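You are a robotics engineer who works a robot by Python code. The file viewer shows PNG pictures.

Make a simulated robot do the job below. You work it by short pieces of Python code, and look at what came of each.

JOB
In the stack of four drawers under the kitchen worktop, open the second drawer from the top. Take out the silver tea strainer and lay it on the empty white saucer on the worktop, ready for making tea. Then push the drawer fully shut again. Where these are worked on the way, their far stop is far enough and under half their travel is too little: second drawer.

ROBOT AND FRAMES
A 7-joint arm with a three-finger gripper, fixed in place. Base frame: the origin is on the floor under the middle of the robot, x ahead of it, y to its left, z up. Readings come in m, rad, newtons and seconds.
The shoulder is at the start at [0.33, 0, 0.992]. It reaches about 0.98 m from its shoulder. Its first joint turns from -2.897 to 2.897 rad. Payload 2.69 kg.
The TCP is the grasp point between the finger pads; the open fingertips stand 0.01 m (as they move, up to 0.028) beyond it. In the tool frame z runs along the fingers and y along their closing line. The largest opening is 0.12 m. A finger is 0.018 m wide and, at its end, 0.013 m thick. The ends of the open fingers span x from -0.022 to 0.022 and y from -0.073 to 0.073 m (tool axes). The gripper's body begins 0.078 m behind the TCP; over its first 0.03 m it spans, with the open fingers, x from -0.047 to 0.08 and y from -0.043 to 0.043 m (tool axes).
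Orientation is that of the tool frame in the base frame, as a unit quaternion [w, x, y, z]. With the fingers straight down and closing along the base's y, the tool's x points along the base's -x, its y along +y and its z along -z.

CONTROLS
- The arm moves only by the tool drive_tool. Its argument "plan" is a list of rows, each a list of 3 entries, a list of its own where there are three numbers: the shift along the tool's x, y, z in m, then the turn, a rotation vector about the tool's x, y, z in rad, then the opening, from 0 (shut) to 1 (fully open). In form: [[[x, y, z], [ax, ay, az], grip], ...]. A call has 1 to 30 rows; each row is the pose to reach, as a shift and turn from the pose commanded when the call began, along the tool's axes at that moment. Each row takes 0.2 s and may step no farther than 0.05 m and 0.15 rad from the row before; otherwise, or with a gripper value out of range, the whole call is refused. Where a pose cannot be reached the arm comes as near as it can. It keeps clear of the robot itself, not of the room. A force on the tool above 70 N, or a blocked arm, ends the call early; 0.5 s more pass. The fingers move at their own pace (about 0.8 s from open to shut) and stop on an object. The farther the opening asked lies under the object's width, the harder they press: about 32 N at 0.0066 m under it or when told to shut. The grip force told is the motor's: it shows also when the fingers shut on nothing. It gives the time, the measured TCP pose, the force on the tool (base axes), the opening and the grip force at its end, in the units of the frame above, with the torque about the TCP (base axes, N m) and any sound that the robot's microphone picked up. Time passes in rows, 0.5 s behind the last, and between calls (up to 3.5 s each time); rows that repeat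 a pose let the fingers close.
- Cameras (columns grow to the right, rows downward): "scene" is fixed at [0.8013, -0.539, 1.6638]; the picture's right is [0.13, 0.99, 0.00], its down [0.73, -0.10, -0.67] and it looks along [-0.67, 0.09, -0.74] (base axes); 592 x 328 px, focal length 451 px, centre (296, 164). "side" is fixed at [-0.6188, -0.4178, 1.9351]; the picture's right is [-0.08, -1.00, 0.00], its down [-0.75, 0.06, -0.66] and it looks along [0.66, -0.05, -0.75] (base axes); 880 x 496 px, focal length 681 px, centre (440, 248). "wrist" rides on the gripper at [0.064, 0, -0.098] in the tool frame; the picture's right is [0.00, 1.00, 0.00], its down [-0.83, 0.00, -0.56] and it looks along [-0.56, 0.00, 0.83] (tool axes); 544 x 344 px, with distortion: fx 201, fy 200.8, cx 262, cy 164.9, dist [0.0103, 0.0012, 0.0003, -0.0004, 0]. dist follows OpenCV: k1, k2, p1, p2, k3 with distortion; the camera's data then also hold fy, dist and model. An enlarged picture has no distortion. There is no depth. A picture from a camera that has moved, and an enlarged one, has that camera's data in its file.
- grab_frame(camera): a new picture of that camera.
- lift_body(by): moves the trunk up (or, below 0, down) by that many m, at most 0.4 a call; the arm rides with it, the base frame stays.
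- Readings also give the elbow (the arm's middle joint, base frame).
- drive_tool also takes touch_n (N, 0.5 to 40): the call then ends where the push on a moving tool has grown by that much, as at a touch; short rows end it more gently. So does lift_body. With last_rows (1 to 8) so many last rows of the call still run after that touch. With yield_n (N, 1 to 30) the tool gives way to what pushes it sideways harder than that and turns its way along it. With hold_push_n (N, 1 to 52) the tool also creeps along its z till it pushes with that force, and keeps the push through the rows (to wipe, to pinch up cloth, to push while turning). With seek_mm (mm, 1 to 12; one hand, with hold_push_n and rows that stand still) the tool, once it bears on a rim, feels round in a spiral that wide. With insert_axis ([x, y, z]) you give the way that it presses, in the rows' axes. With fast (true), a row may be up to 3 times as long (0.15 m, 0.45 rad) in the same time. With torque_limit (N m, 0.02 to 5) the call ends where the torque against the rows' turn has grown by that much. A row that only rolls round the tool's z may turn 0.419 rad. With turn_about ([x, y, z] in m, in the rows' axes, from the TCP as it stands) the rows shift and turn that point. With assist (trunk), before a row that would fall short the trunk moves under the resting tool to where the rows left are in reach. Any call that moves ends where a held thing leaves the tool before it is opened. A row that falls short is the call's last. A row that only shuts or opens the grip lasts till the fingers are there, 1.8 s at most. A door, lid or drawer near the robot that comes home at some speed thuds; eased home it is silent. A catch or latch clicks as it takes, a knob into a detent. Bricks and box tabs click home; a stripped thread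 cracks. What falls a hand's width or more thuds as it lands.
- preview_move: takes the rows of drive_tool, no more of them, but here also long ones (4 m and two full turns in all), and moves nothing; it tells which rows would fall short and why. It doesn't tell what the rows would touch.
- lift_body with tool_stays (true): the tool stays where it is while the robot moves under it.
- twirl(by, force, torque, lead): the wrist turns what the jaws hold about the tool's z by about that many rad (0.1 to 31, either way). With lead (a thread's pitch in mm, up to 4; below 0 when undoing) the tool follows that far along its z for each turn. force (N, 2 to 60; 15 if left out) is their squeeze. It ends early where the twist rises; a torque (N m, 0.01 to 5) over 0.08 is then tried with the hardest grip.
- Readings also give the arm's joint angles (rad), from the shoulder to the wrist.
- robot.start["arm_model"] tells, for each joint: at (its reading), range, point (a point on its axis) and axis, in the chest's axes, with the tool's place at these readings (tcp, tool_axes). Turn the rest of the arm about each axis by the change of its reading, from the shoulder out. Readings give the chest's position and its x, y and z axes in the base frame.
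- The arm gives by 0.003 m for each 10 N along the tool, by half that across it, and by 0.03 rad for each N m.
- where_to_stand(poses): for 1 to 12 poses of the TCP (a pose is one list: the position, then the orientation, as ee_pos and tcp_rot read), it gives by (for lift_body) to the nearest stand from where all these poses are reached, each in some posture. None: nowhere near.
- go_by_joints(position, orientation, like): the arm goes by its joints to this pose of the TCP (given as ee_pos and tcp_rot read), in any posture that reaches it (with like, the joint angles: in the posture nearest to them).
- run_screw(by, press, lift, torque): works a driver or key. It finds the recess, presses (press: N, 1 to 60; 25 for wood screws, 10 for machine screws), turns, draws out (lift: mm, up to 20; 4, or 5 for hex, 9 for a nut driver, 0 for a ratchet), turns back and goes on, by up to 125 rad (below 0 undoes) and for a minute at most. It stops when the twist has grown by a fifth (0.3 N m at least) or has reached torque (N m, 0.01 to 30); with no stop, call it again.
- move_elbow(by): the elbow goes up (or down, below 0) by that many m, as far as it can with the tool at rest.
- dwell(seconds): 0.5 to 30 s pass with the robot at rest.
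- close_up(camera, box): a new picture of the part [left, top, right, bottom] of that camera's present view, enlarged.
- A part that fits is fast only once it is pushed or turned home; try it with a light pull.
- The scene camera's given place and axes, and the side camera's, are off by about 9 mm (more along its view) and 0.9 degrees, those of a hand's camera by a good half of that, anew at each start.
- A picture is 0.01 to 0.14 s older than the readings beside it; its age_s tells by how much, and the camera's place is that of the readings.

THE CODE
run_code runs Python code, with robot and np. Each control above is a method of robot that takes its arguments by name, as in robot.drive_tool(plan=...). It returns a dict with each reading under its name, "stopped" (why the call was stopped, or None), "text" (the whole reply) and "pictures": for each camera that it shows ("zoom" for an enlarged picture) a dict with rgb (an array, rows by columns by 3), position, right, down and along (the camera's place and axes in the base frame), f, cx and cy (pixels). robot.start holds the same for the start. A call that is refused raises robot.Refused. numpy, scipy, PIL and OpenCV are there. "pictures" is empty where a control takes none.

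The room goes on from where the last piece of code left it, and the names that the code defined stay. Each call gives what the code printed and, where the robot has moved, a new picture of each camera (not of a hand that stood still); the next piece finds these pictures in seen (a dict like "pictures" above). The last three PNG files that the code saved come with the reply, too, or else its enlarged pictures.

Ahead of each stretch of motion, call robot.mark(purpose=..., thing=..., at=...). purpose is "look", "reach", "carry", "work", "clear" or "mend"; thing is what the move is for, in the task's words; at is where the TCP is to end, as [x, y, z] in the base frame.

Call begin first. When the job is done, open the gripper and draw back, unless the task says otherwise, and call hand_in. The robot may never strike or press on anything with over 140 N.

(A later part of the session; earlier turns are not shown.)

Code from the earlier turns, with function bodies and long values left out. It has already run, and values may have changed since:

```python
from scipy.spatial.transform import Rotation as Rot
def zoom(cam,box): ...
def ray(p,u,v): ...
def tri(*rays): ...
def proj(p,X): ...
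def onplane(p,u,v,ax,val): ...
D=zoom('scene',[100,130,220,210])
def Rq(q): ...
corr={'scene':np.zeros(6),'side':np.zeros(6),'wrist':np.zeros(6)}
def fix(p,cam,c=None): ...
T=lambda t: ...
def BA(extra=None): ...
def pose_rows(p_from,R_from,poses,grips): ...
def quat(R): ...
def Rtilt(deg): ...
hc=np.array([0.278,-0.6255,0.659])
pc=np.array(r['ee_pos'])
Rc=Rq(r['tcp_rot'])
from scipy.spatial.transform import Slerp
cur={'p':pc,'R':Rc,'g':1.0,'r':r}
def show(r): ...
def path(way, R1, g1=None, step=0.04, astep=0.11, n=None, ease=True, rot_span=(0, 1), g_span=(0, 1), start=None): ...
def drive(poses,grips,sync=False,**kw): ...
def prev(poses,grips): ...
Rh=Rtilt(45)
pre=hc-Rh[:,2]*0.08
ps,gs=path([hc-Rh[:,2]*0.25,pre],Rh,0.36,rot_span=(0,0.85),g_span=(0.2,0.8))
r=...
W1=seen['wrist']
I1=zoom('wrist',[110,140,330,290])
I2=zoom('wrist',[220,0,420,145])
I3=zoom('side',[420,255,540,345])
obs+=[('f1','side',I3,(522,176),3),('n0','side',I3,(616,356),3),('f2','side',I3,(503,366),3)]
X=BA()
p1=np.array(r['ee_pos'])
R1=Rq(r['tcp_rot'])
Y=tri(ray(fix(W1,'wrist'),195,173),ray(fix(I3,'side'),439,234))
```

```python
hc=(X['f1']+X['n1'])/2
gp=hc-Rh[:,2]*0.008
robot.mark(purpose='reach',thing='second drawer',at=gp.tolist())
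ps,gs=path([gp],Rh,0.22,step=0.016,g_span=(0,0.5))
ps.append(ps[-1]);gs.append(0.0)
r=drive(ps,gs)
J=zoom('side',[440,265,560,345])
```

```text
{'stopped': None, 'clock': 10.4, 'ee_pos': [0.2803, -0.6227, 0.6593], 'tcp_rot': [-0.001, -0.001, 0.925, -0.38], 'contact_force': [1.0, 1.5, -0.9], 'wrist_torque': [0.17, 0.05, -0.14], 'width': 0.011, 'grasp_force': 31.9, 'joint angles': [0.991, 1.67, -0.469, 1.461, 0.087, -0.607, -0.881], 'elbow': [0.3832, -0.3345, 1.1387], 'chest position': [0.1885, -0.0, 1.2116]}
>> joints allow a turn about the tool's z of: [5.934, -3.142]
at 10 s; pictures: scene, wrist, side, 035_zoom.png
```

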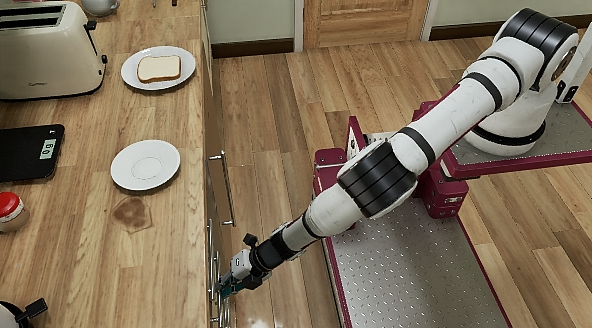

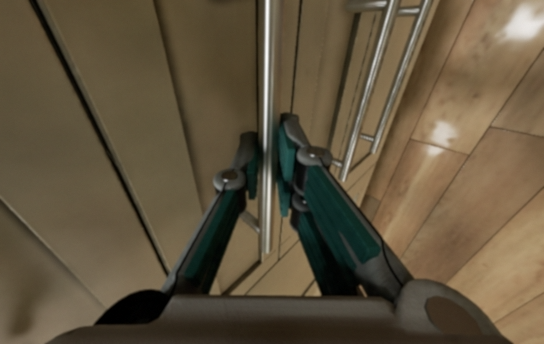

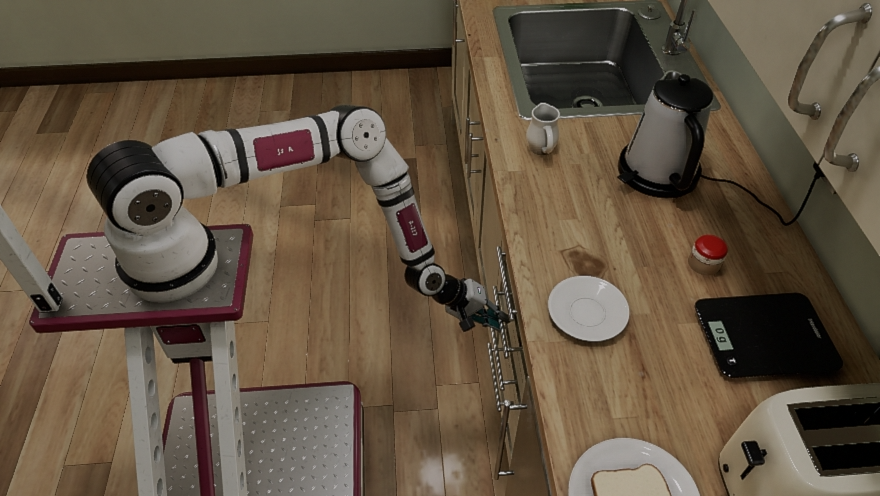

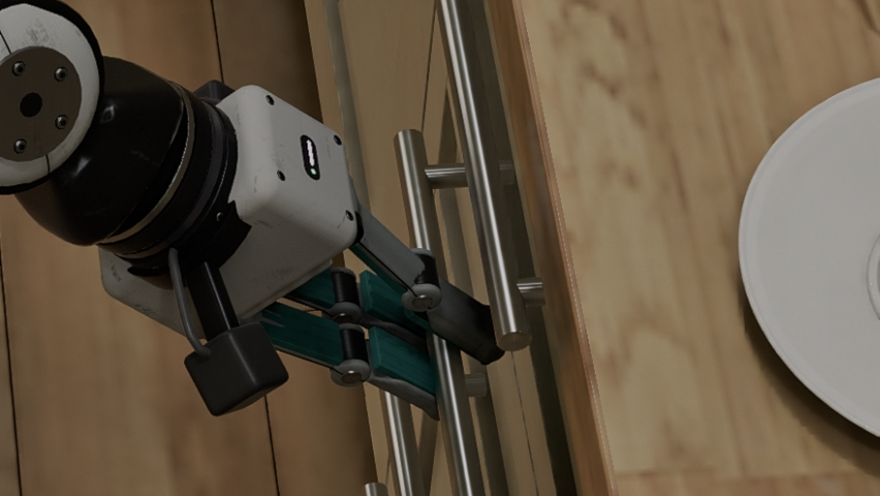

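```python
tgt=gp+[0,0.22,0]
robot.mark(purpose='work',thing='second drawer',at=tgt.tolist())
ps,gs=path([tgt],Rh,0.0,step=0.016)
r=drive(ps,gs)
```

```text
{'stopped': None, 'clock': 14.2, 'ee_pos': [0.2789, -0.4048, 0.6606], 'tcp_rot': [0.001, 0.0, 0.924, -0.383], 'contact_force': [3.2, -4.4, 0.4], 'wrist_torque': [-0.02, -0.03, -0.03], 'width': 0.011, 'grasp_force': 31.5, 'joint angles': [0.756, 1.7, -0.305, 2.018, 0.339, -1.117, -0.869], 'elbow': [0.4602, -0.2733, 1.1235], 'chest position': [0.1889, -0.001, 1.2101]}
>> joints allow a turn about the tool's z of: [5.76, -2.967]
at 14 s; pictures: scene, wrist, side
```

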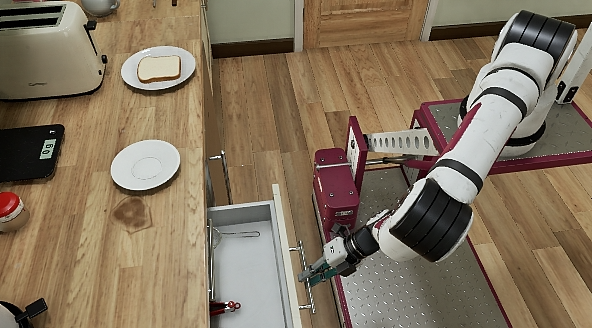

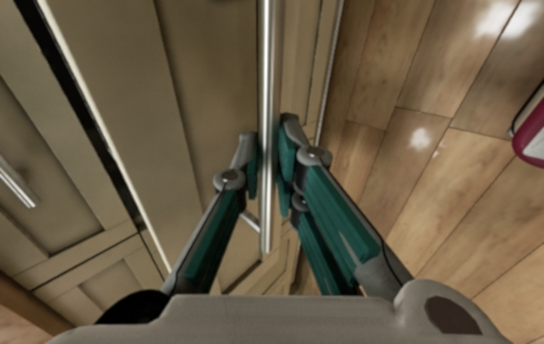

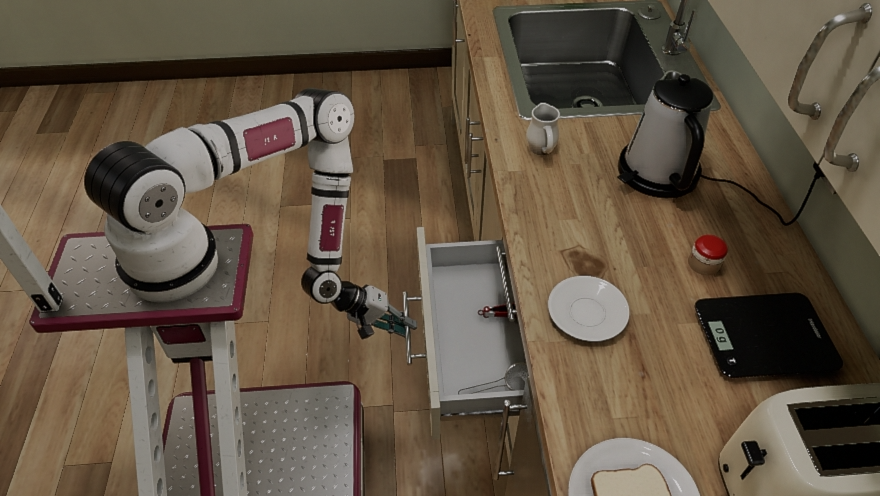

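```python
tgt=gp+[0,0.38,0]
ps,gs=path([tgt],Rh,0.0,step=0.01,ease=False)
if 'every row' in prev(ps,gs):
    robot.mark(purpose='work',thing='second drawer',at=tgt.tolist())
    r=drive(ps,gs,touch_n=12)
K1=zoom('side',[380,340,500,420])
K2=zoom('scene',[220,190,330,260])
K3=zoom('side',[350,220,550,440])
```

```text
every row is in reach
{'stopped': None, 'clock': 20.9, 'ee_pos': [0.2798, -0.2463, 0.6606], 'tcp_rot': [0.002, 0.0, 0.924, -0.383], 'contact_force': [2.2, -3.0, 0.0], 'wrist_torque': [-0.07, -0.16, 0.12], 'width': 0.011, 'grasp_force': 31.9, 'joint angles': [0.59, 1.834, -0.044, 2.211, 0.604, -1.428, -0.822], 'elbow': [0.4934, -0.207, 1.0749], 'chest position': [0.1891, -0.0006, 1.2099]}
>> joints allow a turn about the tool's z of: [5.061, -3.316]
at 21 s; pictures: scene, wrist, side, 041_zoom.png, 042_zoom.png, 043_zoom.png
```

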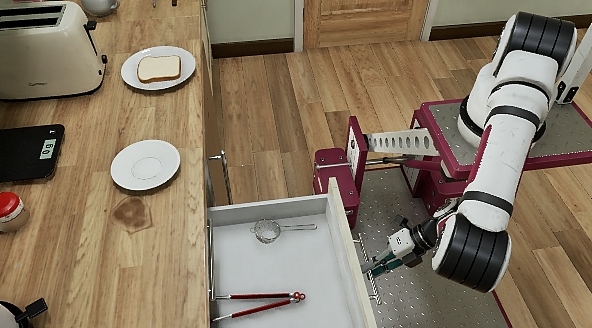

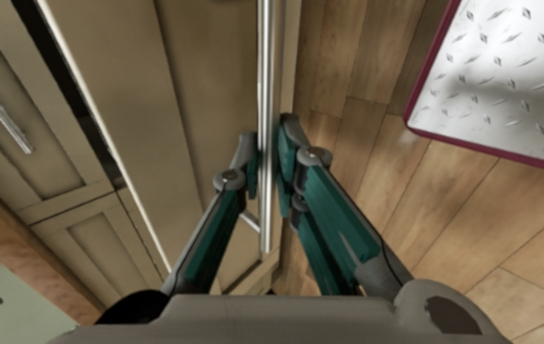

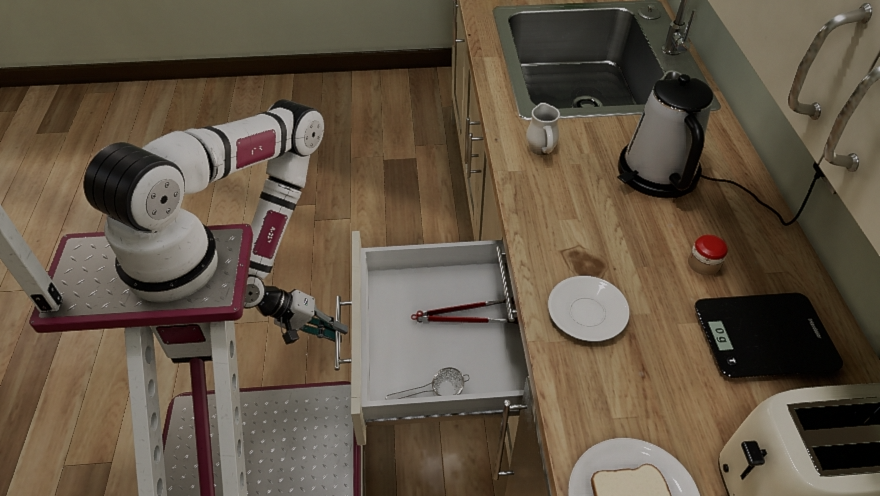

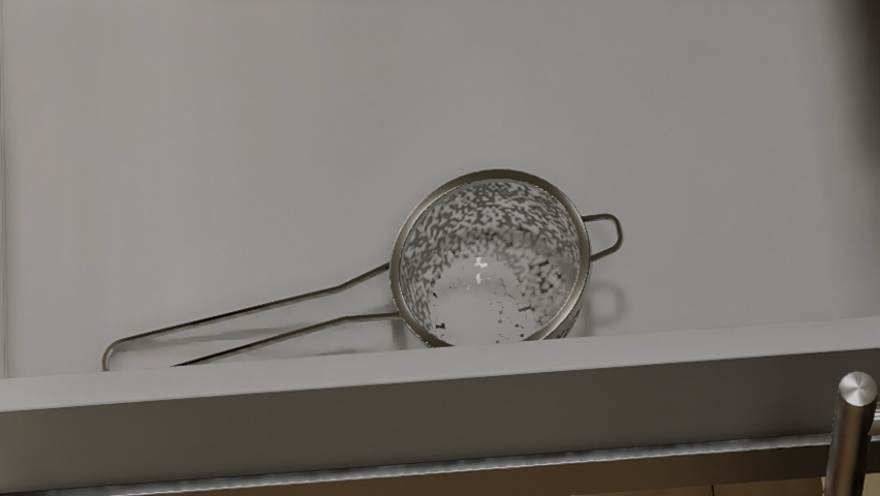

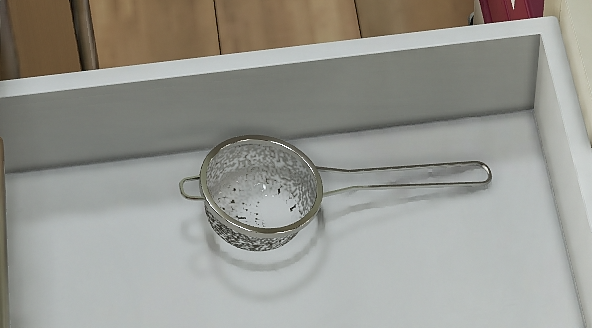

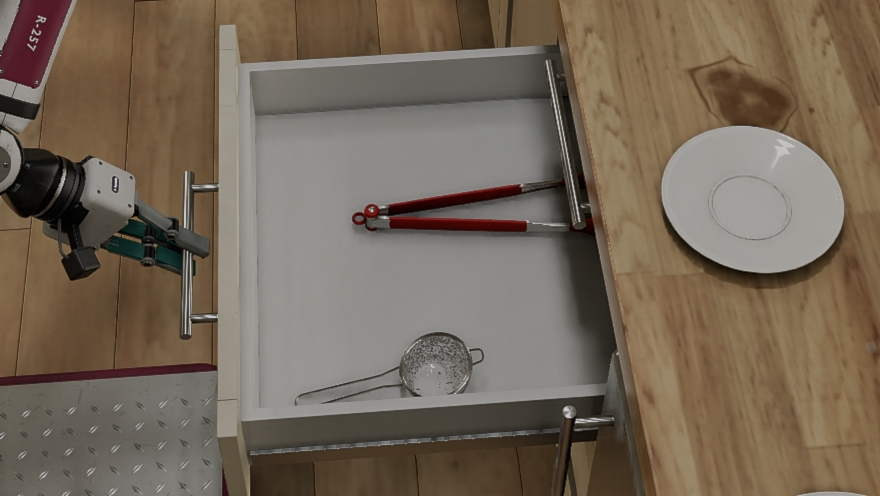

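```python
ps,gs=path([gp+[0,0.50,0]],Rh,0.0,step=0.01,ease=False)
prev(ps,gs)
K1f,K2f,K3f=fix(K1,'side'),fix(K2,'scene'),fix(K3,'side')
print('rim centre',*tri(ray(K1f,491,261),ray(K2f,261.5,185)))
print('ear tip',*tri(ray(K1f,620,231),ray(K2f,181,188)))
print('wire +x root',*tri(ray(K1f,390,265),ray(K2f,322,194)))
print('wire -x root',*tri(ray(K1f,399,316),ray(K2f,316,168)))
print('wire +x kink',*tri(ray(K1f,339,289),ray(K2f,355,187)))
print('wire -x kink',*tri(ray(K1f,345,319),ray(K2f,352,171)))
print('handle tip',*tri(ray(K1f,105,364),ray(K2f,490,172)))
print('wall corner in top',*tri(ray(K3f,260,407),ray(K2f,540,34)))
for uv in [(256,115),(550,97)]: print('floor far',onplane(K3f,*uv,2,0.605))
for uv in [(533,109),(6,173)]: print('floor near',onplane(K2f,*uv,2,0.605))
L1=zoom('side',[100,200,380,420])
L2=zoom('scene',[330,120,520,300])
```

```text
every row is in reach
rim centre [ 0.1276 -0.4947  0.651 ] [0.0, 0.0]
ear tip [ 0.1299 -0.5402  0.6614] [0.0003, 0.0003]
wire +x root [ 0.1335 -0.4602  0.6429] [0.0004, 0.0004]
wire -x root [ 0.1141 -0.4616  0.6413] [0.0001, 0.0001]
wire +x kink [ 0.1282 -0.4411  0.6381] [0.0004, 0.0004]
wire -x kink [ 0.1166 -0.4418  0.6376] [0.001, 0.001]
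handle tip [ 0.1163 -0.358   0.6181] [0.0, 0.0]
wall corner in top [ 0.074  -0.3261  0.6917] [0.0026, 0.0026]
floor far [ 0.4914 -0.3222  0.605 ]
floor far [ 0.4921 -0.6577  0.605 ]
floor near [ 0.0658 -0.3211  0.605 ]
floor near [ 0.0659 -0.6443  0.605 ]
at 21 s; pictures: scene, wrist, side, 046_zoom.png, 047_zoom.png
```

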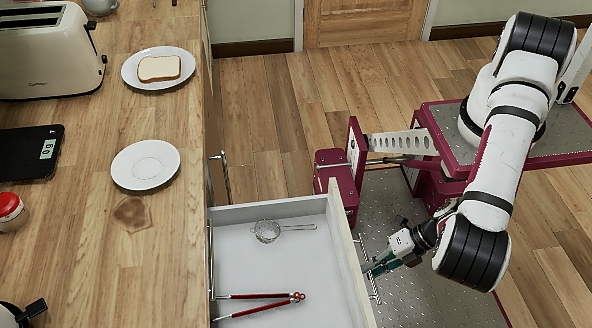

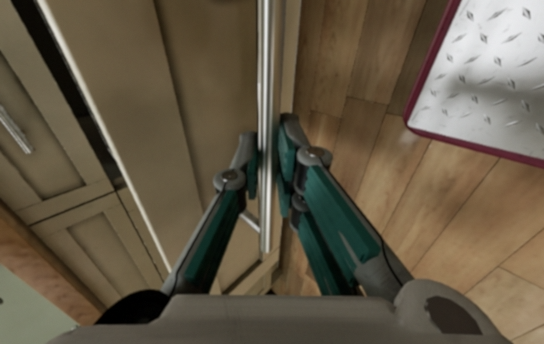

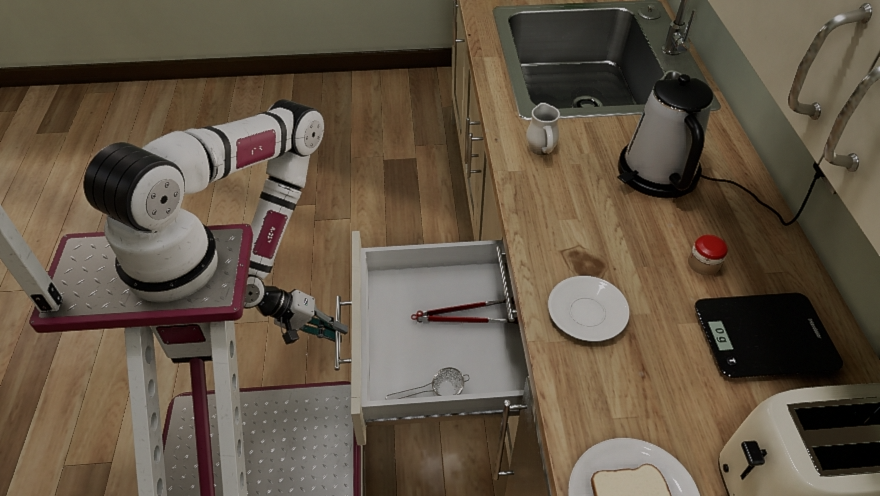

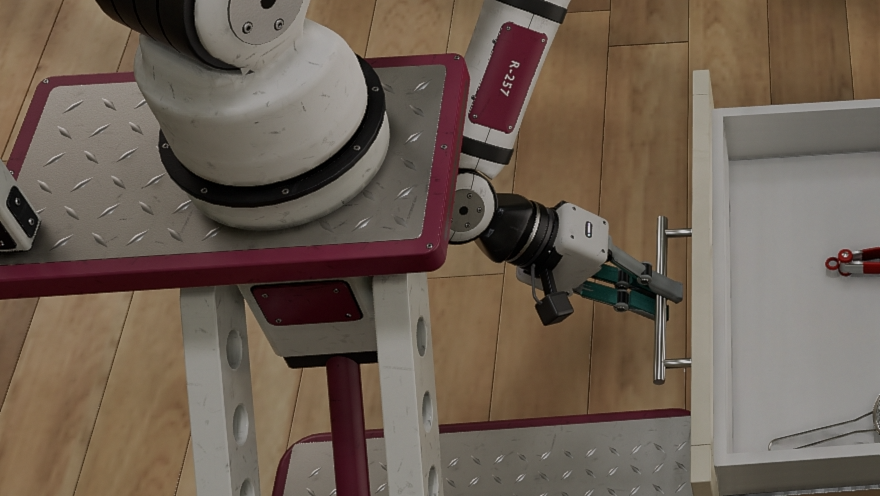

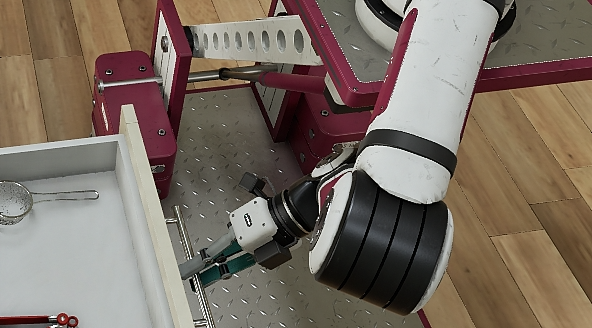

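```python
tgt=gp+[0,0.45,0]
ps,gs=path([tgt],Rh,0.0,step=0.005,ease=False)
robot.mark(purpose='work',thing='second drawer',at=tgt.tolist())
r=drive(ps,gs,touch_n=8)
K1=zoom('side',[365,340,485,420])
K2=zoom('scene',[235,190,345,260])
K3=zoom('side',[530,262,650,355])
```

```text
{'stopped': None, 'clock': 24.3, 'ee_pos': [0.2802, -0.1744, 0.6604], 'tcp_rot': [0.002, 0.0, 0.924, -0.383], 'contact_force': [5.2, -4.4, -0.6], 'wrist_torque': [-0.04, 0.18, -0.06], 'width': 0.011, 'grasp_force': 31.9, 'joint angles': [0.517, 1.916, 0.113, 2.236, 0.737, -1.553, -0.806], 'elbow': [0.5011, -0.172, 1.0435], 'chest position': [0.1885, -0.0002, 1.2102]}
>> joints allow a turn about the tool's z of: [4.538, -3.84]
at 24 s; pictures: scene, wrist, side, 050_zoom.png, 051_zoom.png, 052_zoom.png
```

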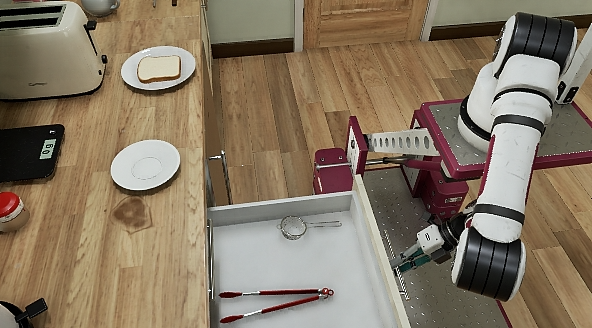

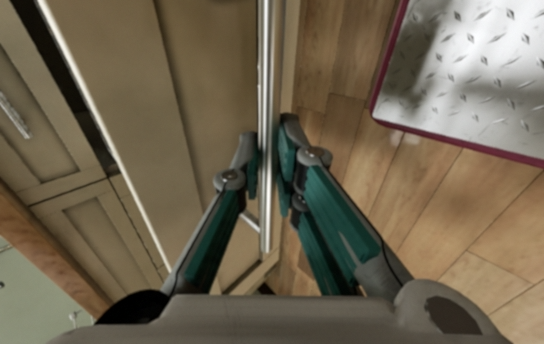

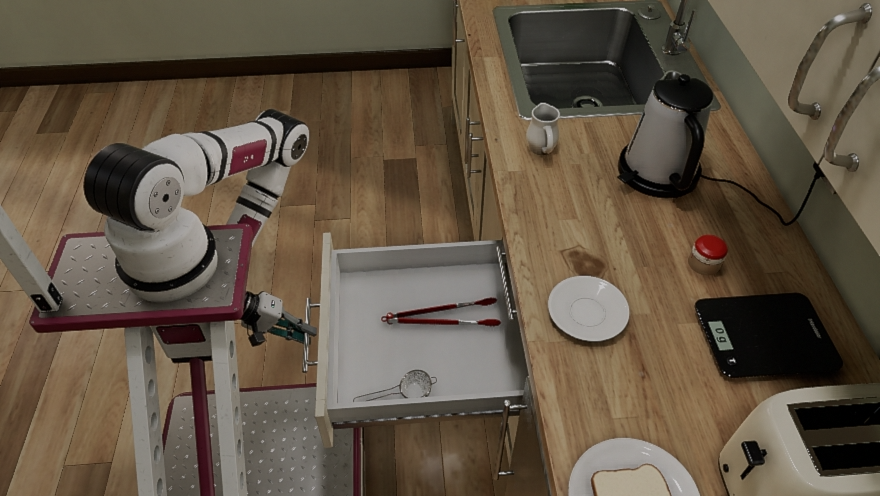

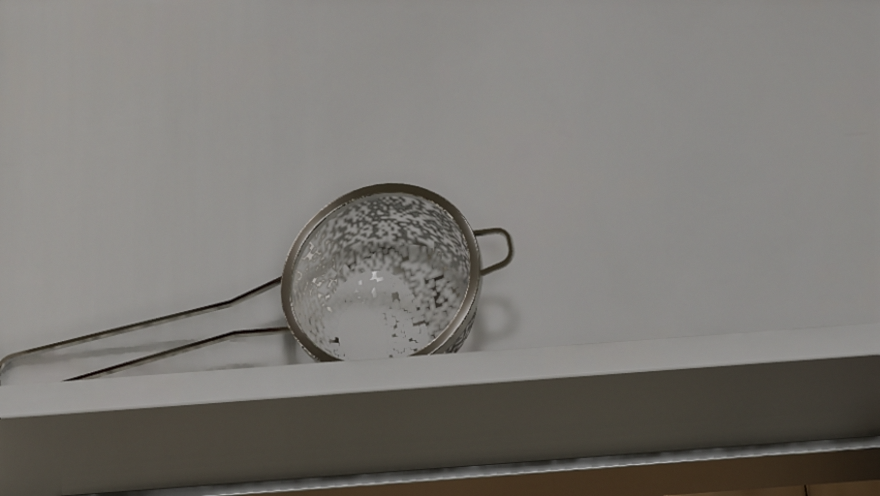

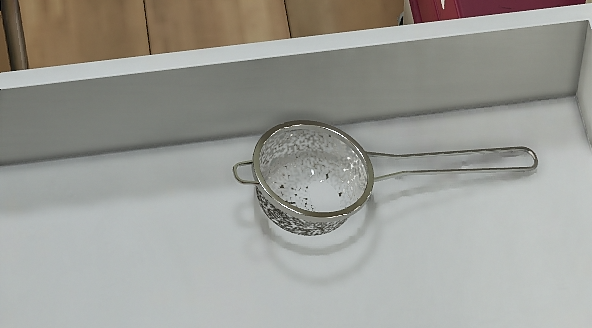

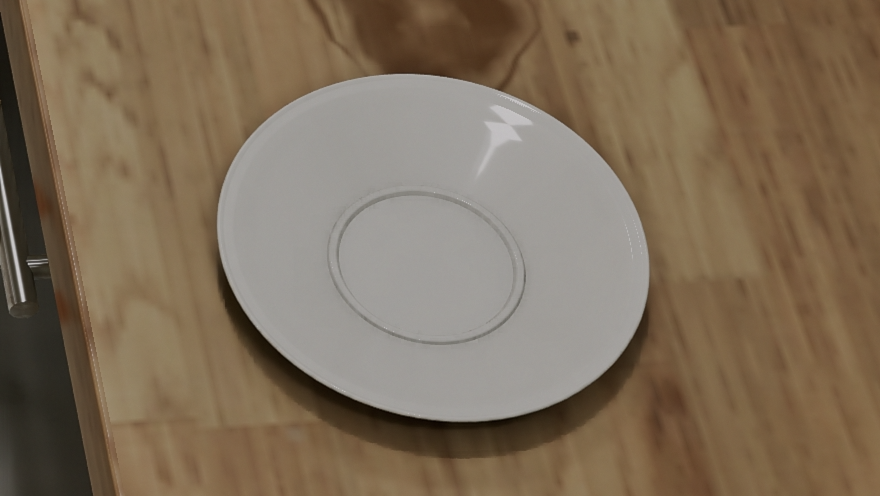

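```python
K1f,K2f,K3f=fix(K1,'side'),fix(K2,'scene'),fix(K3,'side')
rim=tri(ray(K1f,381.5,276),ray(K2f,313.5,169));print('rim',*rim);rim=rim[0]
ear=tri(ray(K1f,511,246),ray(K2f,235,172));print('ear',*ear);ear=ear[0]
k1=tri(ray(K1f,229,303),ray(K2f,404,172));k2=tri(ray(K1f,235,333),ray(K2f,402,155));print(k1,k2)
kink=(k1[0]+k2[0])/2
tip=onplane(K2f,536,158,2,0.6181);print('tip',tip,'kink',kink)
print('floor/wall',onplane(K2f,576,96,2,0.616),onplane(K2f,0,166,2,0.616),'top',onplane(K2f,587,20,2,0.69),onplane(K2f,0,89,2,0.69))
Sf={k:fix(v,k) for k,v in seen.items() if k in corr}
print('front top corner',*tri(ray(Sf['side'],315,417),ray(Sf['scene'],361,176)))
print('platform corners',*tri(ray(Sf['side'],252,226),ray(Sf['scene'],450,169)),*tri(ray(Sf['side'],243,310),ray(Sf['scene'],420,104)))
Df=fix(D,'scene')
print('saucer rim c',*tri(ray(K3f,433.5,247.5),ray(Df,236.5,143)),'well',*tri(ray(K3f,427,265),ray(Df,243,157)))
print(onplane(K3f,218,222,2,0.925),onplane(K3f,650,268,2,0.925),onplane(K3f,400,74,2,0.925),onplane(K3f,465,421,2,0.925))
hdir=tip-ear;hdir/=np.linalg.norm(hdir);print(hdir)
hx=np.array([hdir[0],hdir[1],0]);hx/=np.linalg.norm(hx)
Rs=np.array([hx,np.cross([0,0,-1],hx),[0,0,-1]]).T
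gw=kink+hdir*0.016;print('grasp on wire',gw)
def bdist(P,lo,hi): return np.linalg.norm(np.maximum(np.maximum(np.array(lo)-P,P-np.array(hi)),0),axis=-1).min()
def grid(lo,hi,n=6): return np.stack(np.meshgrid(*[np.linspace(a,b,n) for a,b in zip(lo,hi)]),-1).reshape(-1,3)
def hand(g):
    w=g*0.06
    return np.vstack([grid([-.022,w,-.015],[.022,w+.013,.028]),grid([-.009,-w-.013,-.015],[.009,-w,.028]),grid([-.024,-w-.022,-.078],[.024,w+.022,-.015]),grid([-.047,-.045,-.15],[.047,.045,-.078]),grid([-.085,-.018,-.15],[.085,.018,-.085])])
def check(ps,gs,boxes):
    for (p,R),g in zip(ps,gs):
        Hh=p+hand(g)@R.T;wr=p-R[:,2]*0.2354
        print(p,round(g,2),{k:round(float(bdist(Hh,*b)),3) for k,b in boxes.items()},'wrist-plat',round(float(bdist(wr[None],*boxes['plat'])),3))
boxes={'front':([0.03,-0.237,0.585],[0.527,-0.215,0.726]),'wall':([0.058,-0.66,0.6],[0.075,-0.235,0.692]),'plat':([0.085,-0.137,0.985],[0.287,0.2,1.02]),'top':([-1,-1.3,0.87],[1.5,-0.63,0.91])}
back=cur['p']-Rh[:,2]*0.028
pa,ga=path([back],Rh,0.24,n=2,ease=False,start=(cur['p'],Rh,0.24))
pa=[(cur['p'],Rh)]+pa;ga=[0.24]+ga
above=np.array([gw[0],gw[1],0.735])
pb,gb=path([[0.31,-0.12,0.73],[0.47,-0.17,0.81],[0.33,-0.38,0.79],[0.14,-0.355,0.81],above],Rs,0.28,rot_span=(0.3,0.97),start=(back,Rh,0.24),astep=0.135)
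check(pa+pb,ga+gb,boxes);print(len(pa+pb));prev(pa+pb,ga+gb)
```

```text
rim [ 0.1271 -0.4238  0.6512] [0.0002, 0.0002]
ear [ 0.1294 -0.4694  0.6614] [0.0, 0.0]
(array([ 0.1281, -0.3703,  0.6381]), [0.0, 0.0]) (array([ 0.1163, -0.3707,  0.6383]), [0.0013, 0.0013])
tip [ 0.1166 -0.2871  0.6181] kink [ 0.1222 -0.3705  0.6382]
floor/wall [ 0.074  -0.2523  0.616 ] [ 0.0741 -0.605   0.616 ] top [ 0.0726 -0.2526  0.69  ] [ 0.0727 -0.5971  0.69  ]
front top corner [ 0.0325 -0.2207  0.7156] [0.0005, 0.0005]
platform corners [ 0.2794 -0.1354  1.0107] [0.0029, 0.0029] [ 0.0853 -0.135   1.0106] [0.0024, 0.0024]
saucer rim c [ 0.1027 -0.7522  0.9255] [0.0004, 0.0004] well [ 0.1032 -0.7516  0.9145] [0.0002, 0.0002]
[ 0.1197 -0.6791  0.925 ] [ 0.0885 -0.8249  0.925 ] [ 0.1806 -0.7572  0.925 ] [ 0.0312 -0.7464  0.925 ]
[-0.0682  0.9706 -0.2308]
grasp on wire [ 0.1211 -0.355   0.6345]
[ 0.2779 -0.1737  0.6594] 0.24 {'front': 0.002, 'wall': 0.165, 'plat': 0.188, 'top': 0.467} wrist-plat 0.159
[ 0.2779 -0.1638  0.6693] 0.24 {'front': 0.012, 'wall': 0.175, 'plat': 0.178, 'top': 0.472} wrist-plat 0.149
[ 0.2779 -0.1539  0.6792] 0.24 {'front': 0.022, 'wall': 0.184, 'plat': 0.168, 'top': 0.477} wrist-plat 0.139
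[ 0.2803 -0.1517  0.6827] 0.24 {'front': 0.024, 'wall': 0.189, 'plat': 0.164, 'top': 0.478} wrist-plat 0.136
[ 0.2867 -0.1482  0.6904] 0.24 {'front': 0.028, 'wall': 0.198, 'plat': 0.157, 'top': 0.478} wrist-plat 0.128
[ 0.2982 -0.1459  0.7021] 0.24 {'front': 0.03, 'wall': 0.211, 'plat': 0.145, 'top': 0.476} wrist-plat 0.117
[ 0.3147 -0.1478  0.7172] 0.24 {'front': 0.028, 'wall': 0.227, 'plat': 0.13, 'top': 0.469} wrist-plat 0.105
[ 0.3326 -0.1566  0.7338] 0.25 {'front': 0.02, 'wall': 0.242, 'plat': 0.113, 'top': 0.455} wrist-plat 0.096
[ 0.3465 -0.1722  0.7491] 0.25 {'front': 0.019, 'wall': 0.252, 'plat': 0.099, 'top': 0.435} wrist-plat 0.091
[ 0.3538 -0.1932  0.7623] 0.25 {'front': 0.014, 'wall': 0.254, 'plat': 0.087, 'top': 0.411} wrist-plat 0.087
[ 0.3531 -0.217   0.7726] 0.25 {'front': 0.006, 'wall': 0.254, 'plat': 0.077, 'top': 0.385} wrist-plat 0.084
[ 0.3453 -0.2407  0.78  ] 0.26 {'front': 0.013, 'wall': 0.252, 'plat': 0.074, 'top': 0.361} wrist-plat 0.079
[ 0.3323 -0.2626  0.7849] 0.26 {'front': 0.022, 'wall': 0.246, 'plat': 0.081, 'top': 0.339} wrist-plat 0.071
[ 0.3156 -0.2823  0.7881] 0.26 {'front': 0.036, 'wall': 0.232, 'plat': 0.084, 'top': 0.321} wrist-plat 0.063
[ 0.2963 -0.2997  0.7897] 0.26 {'front': 0.049, 'wall': 0.212, 'plat': 0.09, 'top': 0.301} wrist-plat 0.069
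[ 0.275  -0.3147  0.7901] 0.26 {'front': 0.061, 'wall': 0.189, 'plat': 0.095, 'top': 0.283} wrist-plat 0.087
[ 0.2522 -0.3273  0.7892] 0.27 {'front': 0.071, 'wall': 0.166, 'plat': 0.101, 'top': 0.258} wrist-plat 0.112
[ 0.2284 -0.3377  0.7871] 0.27 {'front': 0.079, 'wall': 0.142, 'plat': 0.109, 'top': 0.237} wrist-plat 0.138
[ 0.204  -0.3457  0.7835] 0.27 {'front': 0.085, 'wall': 0.118, 'plat': 0.119, 'top': 0.219} wrist-plat 0.161
[ 0.1792 -0.3514  0.7778] 0.27 {'front': 0.09, 'wall': 0.094, 'plat': 0.129, 'top': 0.205} wrist-plat 0.182
[ 0.1549 -0.3546  0.7691] 0.28 {'front': 0.092, 'wall': 0.07, 'plat': 0.14, 'top': 0.196} wrist-plat 0.2
[ 0.1367 -0.3554  0.7582] 0.28 {'front': 0.093, 'wall': 0.049, 'plat': 0.15, 'top': 0.191} wrist-plat 0.211
[ 0.1263 -0.3552  0.7469] 0.28 {'front': 0.094, 'wall': 0.034, 'plat': 0.159, 'top': 0.189} wrist-plat 0.218
[ 0.1221 -0.355   0.7384] 0.28 {'front': 0.094, 'wall': 0.025, 'plat': 0.164, 'top': 0.189} wrist-plat 0.218
[ 0.1211 -0.355   0.735 ] 0.28 {'front': 0.094, 'wall': 0.022, 'plat': 0.166, 'top': 0.189} wrist-plat 0.218
25
every row is in reach
at 24 s; pictures: scene, wrist, side
```

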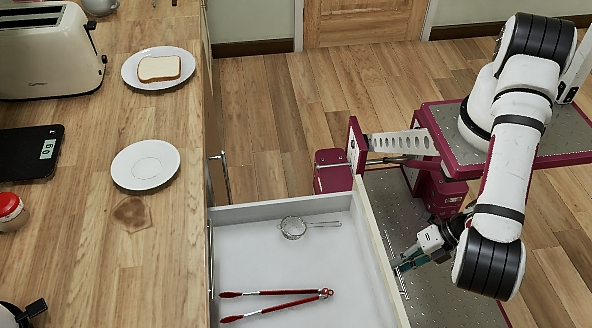

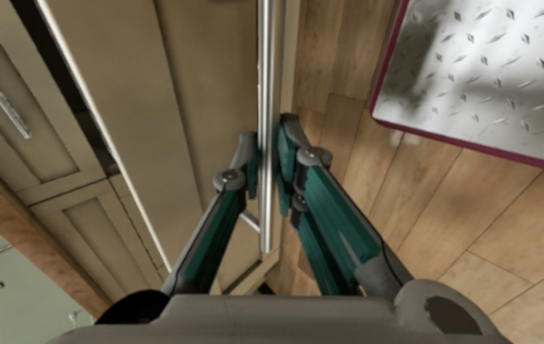

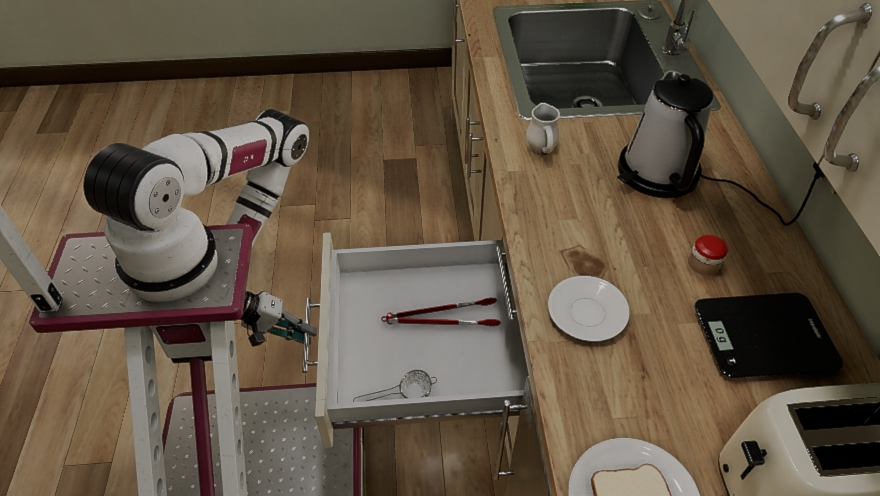

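```python
back=cur['p']-Rh[:,2]*0.035
pa,ga=path([back],Rh,0.22,n=2,ease=False,start=(cur['p'],Rh,0.22))
pa=[(cur['p'],Rh)]+pa;ga=[0.22]+ga
above=np.array([gw[0],gw[1],0.725])
pb,gb=path([[0.33,-0.12,0.77],[0.51,-0.17,0.83],[0.37,-0.42,0.79],[0.135,-0.355,0.81],above],Rs,0.28,rot_span=(0.3,0.95),start=(back,Rh,0.22),astep=0.14)
check(pb,gb,boxes);print(len(pb));prev(pa+pb,ga+gb)
print(max(Rot.from_matrix(a[1].T@b[1]).magnitude() for a,b in zip(pb,pb[1:])))
```

```text
[ 0.2807 -0.1475  0.6885] 0.22 {'front': 0.029, 'wall': 0.194, 'plat': 0.159, 'top': 0.48} wrist-plat 0.13
[ 0.2878 -0.145   0.6981] 0.22 {'front': 0.032, 'wall': 0.203, 'plat': 0.149, 'top': 0.479} wrist-plat 0.12
[ 0.3003 -0.143   0.712 ] 0.22 {'front': 0.033, 'wall': 0.218, 'plat': 0.135, 'top': 0.476} wrist-plat 0.107
[ 0.3189 -0.1441  0.7295] 0.23 {'front': 0.032, 'wall': 0.236, 'plat': 0.118, 'top': 0.469} wrist-plat 0.095
[ 0.341  -0.1512  0.7479] 0.23 {'front': 0.033, 'wall': 0.256, 'plat': 0.1, 'top': 0.457} wrist-plat 0.089
[ 0.3612 -0.1654  0.7641] 0.23 {'front': 0.035, 'wall': 0.273, 'plat': 0.087, 'top': 0.439} wrist-plat 0.092
[ 0.376  -0.1871  0.7777] 0.24 {'front': 0.028, 'wall': 0.281, 'plat': 0.081, 'top': 0.414} wrist-plat 0.098
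[ 0.3815 -0.2143  0.7877] 0.24 {'front': 0.022, 'wall': 0.285, 'plat': 0.076, 'top': 0.385} wrist-plat 0.105
[ 0.3767 -0.2427  0.7938] 0.24 {'front': 0.027, 'wall': 0.284, 'plat': 0.072, 'top': 0.356} wrist-plat 0.108
[ 0.3637 -0.2691  0.7968] 0.25 {'front': 0.036, 'wall': 0.276, 'plat': 0.073, 'top': 0.33} wrist-plat 0.102
[ 0.345  -0.2921  0.7977] 0.25 {'front': 0.05, 'wall': 0.263, 'plat': 0.082, 'top': 0.31} wrist-plat 0.095
[ 0.3226 -0.3114  0.797 ] 0.25 {'front': 0.063, 'wall': 0.239, 'plat': 0.09, 'top': 0.289} wrist-plat 0.098
[ 0.2976 -0.3272  0.7951] 0.26 {'front': 0.074, 'wall': 0.212, 'plat': 0.098, 'top': 0.268} wrist-plat 0.109
[ 0.2708 -0.3397  0.7921] 0.26 {'front': 0.083, 'wall': 0.184, 'plat': 0.108, 'top': 0.243} wrist-plat 0.129
[ 0.243  -0.3489  0.788 ] 0.26 {'front': 0.09, 'wall': 0.155, 'plat': 0.118, 'top': 0.223} wrist-plat 0.153
[ 0.2145 -0.3551  0.7825] 0.27 {'front': 0.094, 'wall': 0.126, 'plat': 0.128, 'top': 0.207} wrist-plat 0.175
[ 0.186  -0.3584  0.7751] 0.27 {'front': 0.096, 'wall': 0.097, 'plat': 0.137, 'top': 0.196} wrist-plat 0.193
[ 0.1583 -0.3588  0.7645] 0.27 {'front': 0.097, 'wall': 0.069, 'plat': 0.147, 'top': 0.19} wrist-plat 0.208
[ 0.1377 -0.3572  0.7518] 0.28 {'front': 0.096, 'wall': 0.045, 'plat': 0.157, 'top': 0.188} wrist-plat 0.218
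[ 0.1262 -0.3556  0.7388] 0.28 {'front': 0.095, 'wall': 0.028, 'plat': 0.164, 'top': 0.188} wrist-plat 0.219
[ 0.122 -0.355  0.729] 0.28 {'front': 0.093, 'wall': 0.019, 'plat': 0.169, 'top': 0.189} wrist-plat 0.219
[ 0.1211 -0.355   0.725 ] 0.28 {'front': 0.09, 'wall': 0.017, 'plat': 0.172, 'top': 0.189} wrist-plat 0.219
22
every row is in reach
0.14166631422700962
at 24 s; pictures: scene, wrist, side
```

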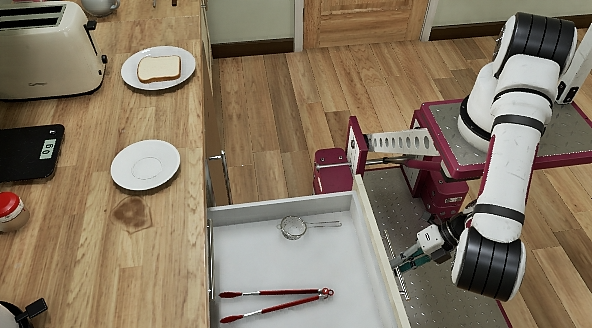

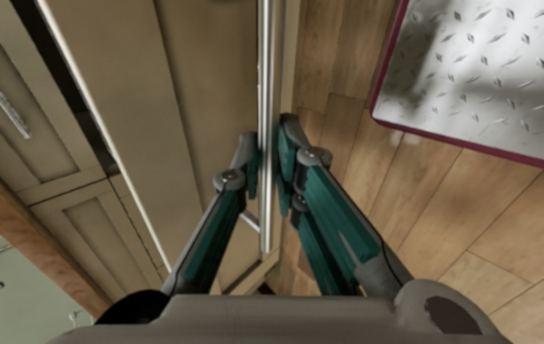

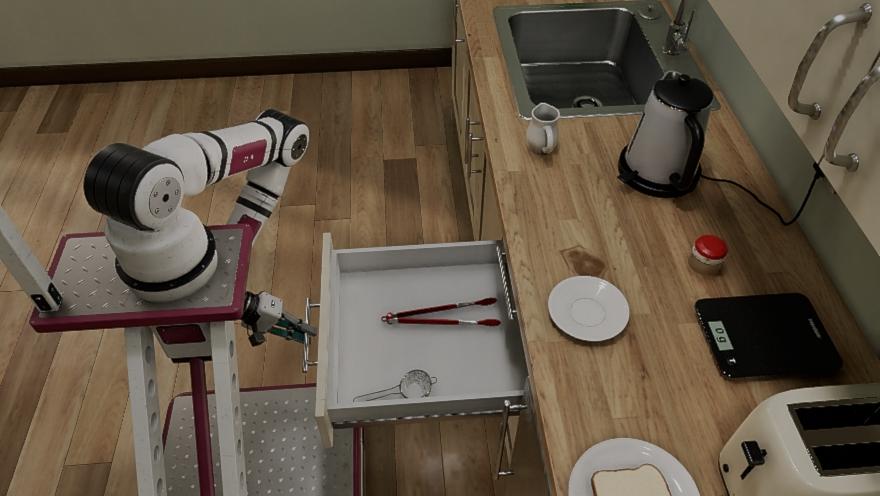

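```python
open_p=cur['p'].copy()
robot.mark(purpose='clear',thing='second drawer',at=back.tolist())
r=drive(pa,ga)
if not r['stopped'] and r['width']>0.02:
    robot.mark(purpose='reach',thing='silver tea strainer',at=[float(gw[0]),float(gw[1]),0.65])
    r=drive(pb,gb)
M1=zoom('wrist',[170,60,370,260])
M2=zoom('scene',[235,170,375,260])
M3=zoom('side',[320,320,460,420])
```

```text
{'stopped': None, 'clock': 26.8, 'ee_pos': [0.278, -0.1488, 0.684], 'tcp_rot': [0.001, 0.0, 0.924, -0.383], 'contact_force': [-0.2, -0.7, 0.2], 'wrist_torque': [-0.01, 0.01, 0.0], 'width': 0.026, 'grasp_force': 0.1, 'joint angles': [0.492, 1.913, 0.182, 2.313, 0.794, -1.628, -0.775], 'elbow': [0.5066, -0.1624, 1.0441], 'chest position': [0.1883, 0.0001, 1.2102]}
>> joints allow a turn about the tool's z of: [4.189, -4.712]
{'stopped': None, 'clock': 32.3, 'ee_pos': [0.1222, -0.3547, 0.7261], 'tcp_rot': [0.0, 0.681, 0.732, 0.0], 'contact_force': [-0.2, 0.4, -0.6], 'wrist_torque': [-0.04, -0.02, -0.01], 'width': 0.0321, 'grasp_force': 0.1, 'joint angles': [1.881, 1.222, 0.126, 2.096, 0.59, -0.208, -0.922], 'elbow': [0.0804, -0.3675, 1.3096], 'chest position': [0.189, -0.0005, 1.2115]}
>> joints allow a turn about the tool's z of: [5.236, -4.712]
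at 32 s; pictures: scene, wrist, side, 060_zoom.png, 061_zoom.png, 062_zoom.png
```

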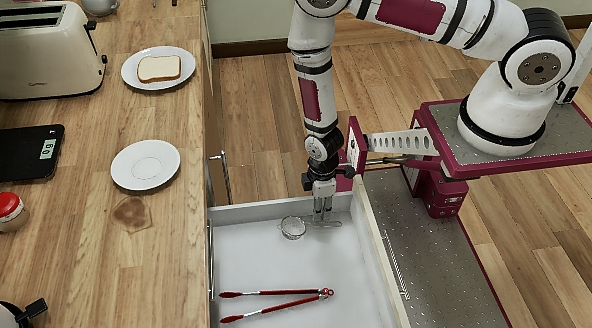

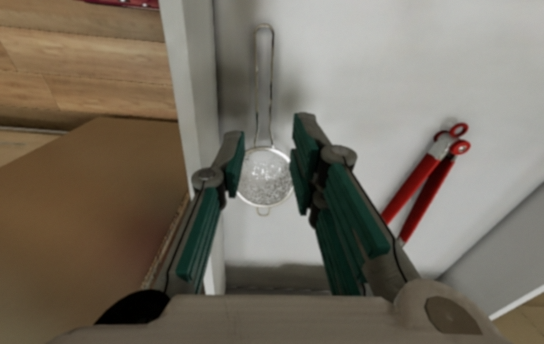

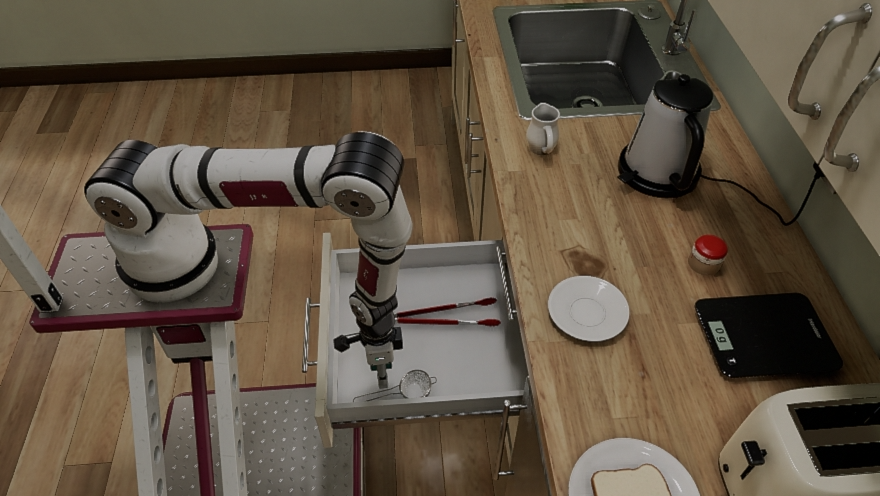

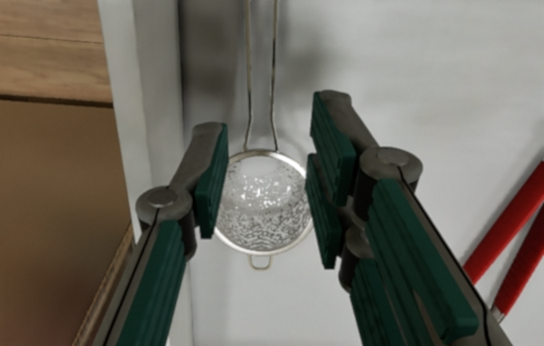

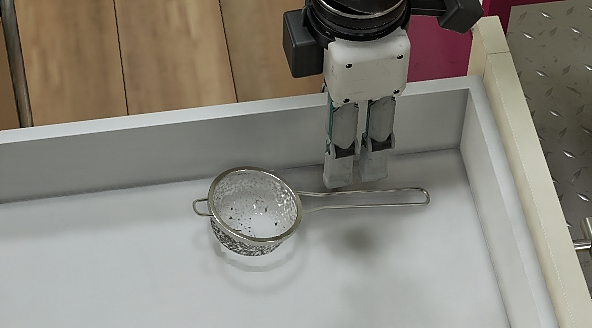

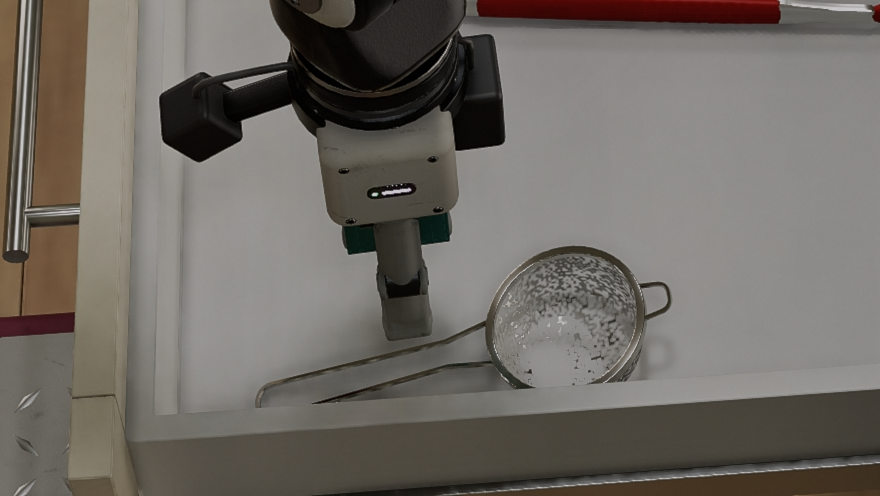

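```python
M1f,M2f,M3f=fix(M1,'wrist'),fix(M2,'scene'),fix(M3,'side');W2=fix(seen['wrist'],'wrist')
print('ear',*tri(ray(M1f,260,268),ray(M2f,193,207),ray(M3f,669,298)))
print('root+x',*tri(ray(M1f,275.5,151),ray(M2f,302,212),ray(M3f,486,324)))
print('root-x',*tri(ray(M1f,246,151),ray(M2f,297,192),ray(M3f,493,364)))
print('tip',*tri(ray(W2,264,25),ray(M2f,429,196),ray(M3f,258,401)))
pm=np.array(r['ee_pos']);Rm=Rq(r['tcp_rot'])
print('thumb tip outer',proj(M3f,pm+Rm@[0,-0.028,0.026]),'fingers outer',proj(M2f,pm+Rm@[0.013,0.028,0.026]),proj(M2f,pm+Rm@[-0.013,0.028,0.026]))
print('wall top',onplane(W2,181,0,2,0.69),onplane(W2,201,160,2,0.69),'wall foot',onplane(W2,214,0,2,0.616),onplane(W2,226,280,2,0.616))
```

```text
ear [ 0.1282 -0.4695  0.6608] [0.0013, 0.001, 0.001]
root+x [ 0.1317 -0.3892  0.6427] [0.0021, 0.0014, 0.0011]
root-x [ 0.1134 -0.3908  0.642 ] [0.0014, 0.0015, 0.0002]
tip [ 0.1155 -0.2874  0.6181] [0.0024, 0.0017, 0.0011]
thumb tip outer [406.7164 340.3264] fingers outer [375.5392 177.0498] [340.4446 183.5496]
wall top [ 0.0701 -0.2829  0.69  ] [ 0.0711 -0.38    0.69  ] wall foot [ 0.0724 -0.2756  0.616 ] [ 0.0719 -0.7113  0.616 ]
at 32 s; pictures: none, as the robot has not moved
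```

```python
gs_p=np.array([0.1192,-0.3545,0.6485])
robot.mark(purpose='reach',thing='silver tea strainer',at=gs_p.tolist())
ps,gs=path([gs_p],Rs,step=0.015)
ps.append(ps[-1]);gs.append(0.0)
r=drive(ps,gs)
M1=zoom('wrist',[170,0,370,290])
M2=zoom('scene',[255,190,365,260])
M3=zoom('side',[330,335,450,420])
```

```text
{'stopped': None, 'clock': 34.5, 'ee_pos': [0.1215, -0.3553, 0.6494], 'tcp_rot': [0.0, 0.681, 0.732, 0.001], 'contact_force': [0.6, 0.2, -0.2], 'wrist_torque': [0.0, 0.0, 0.04], 'width': 0.018, 'grasp_force': 31.8, 'joint angles': [1.894, 1.424, 0.127, 1.93, 0.538, -0.243, -0.904], 'elbow': [0.0667, -0.3734, 1.2281], 'chest position': [0.1891, -0.0005, 1.2115]}
>> joints allow a turn about the tool's z of: [5.236, -4.712]
at 35 s; pictures: scene, wrist, side, 065_zoom.png, 066_zoom.png, 067_zoom.png
```

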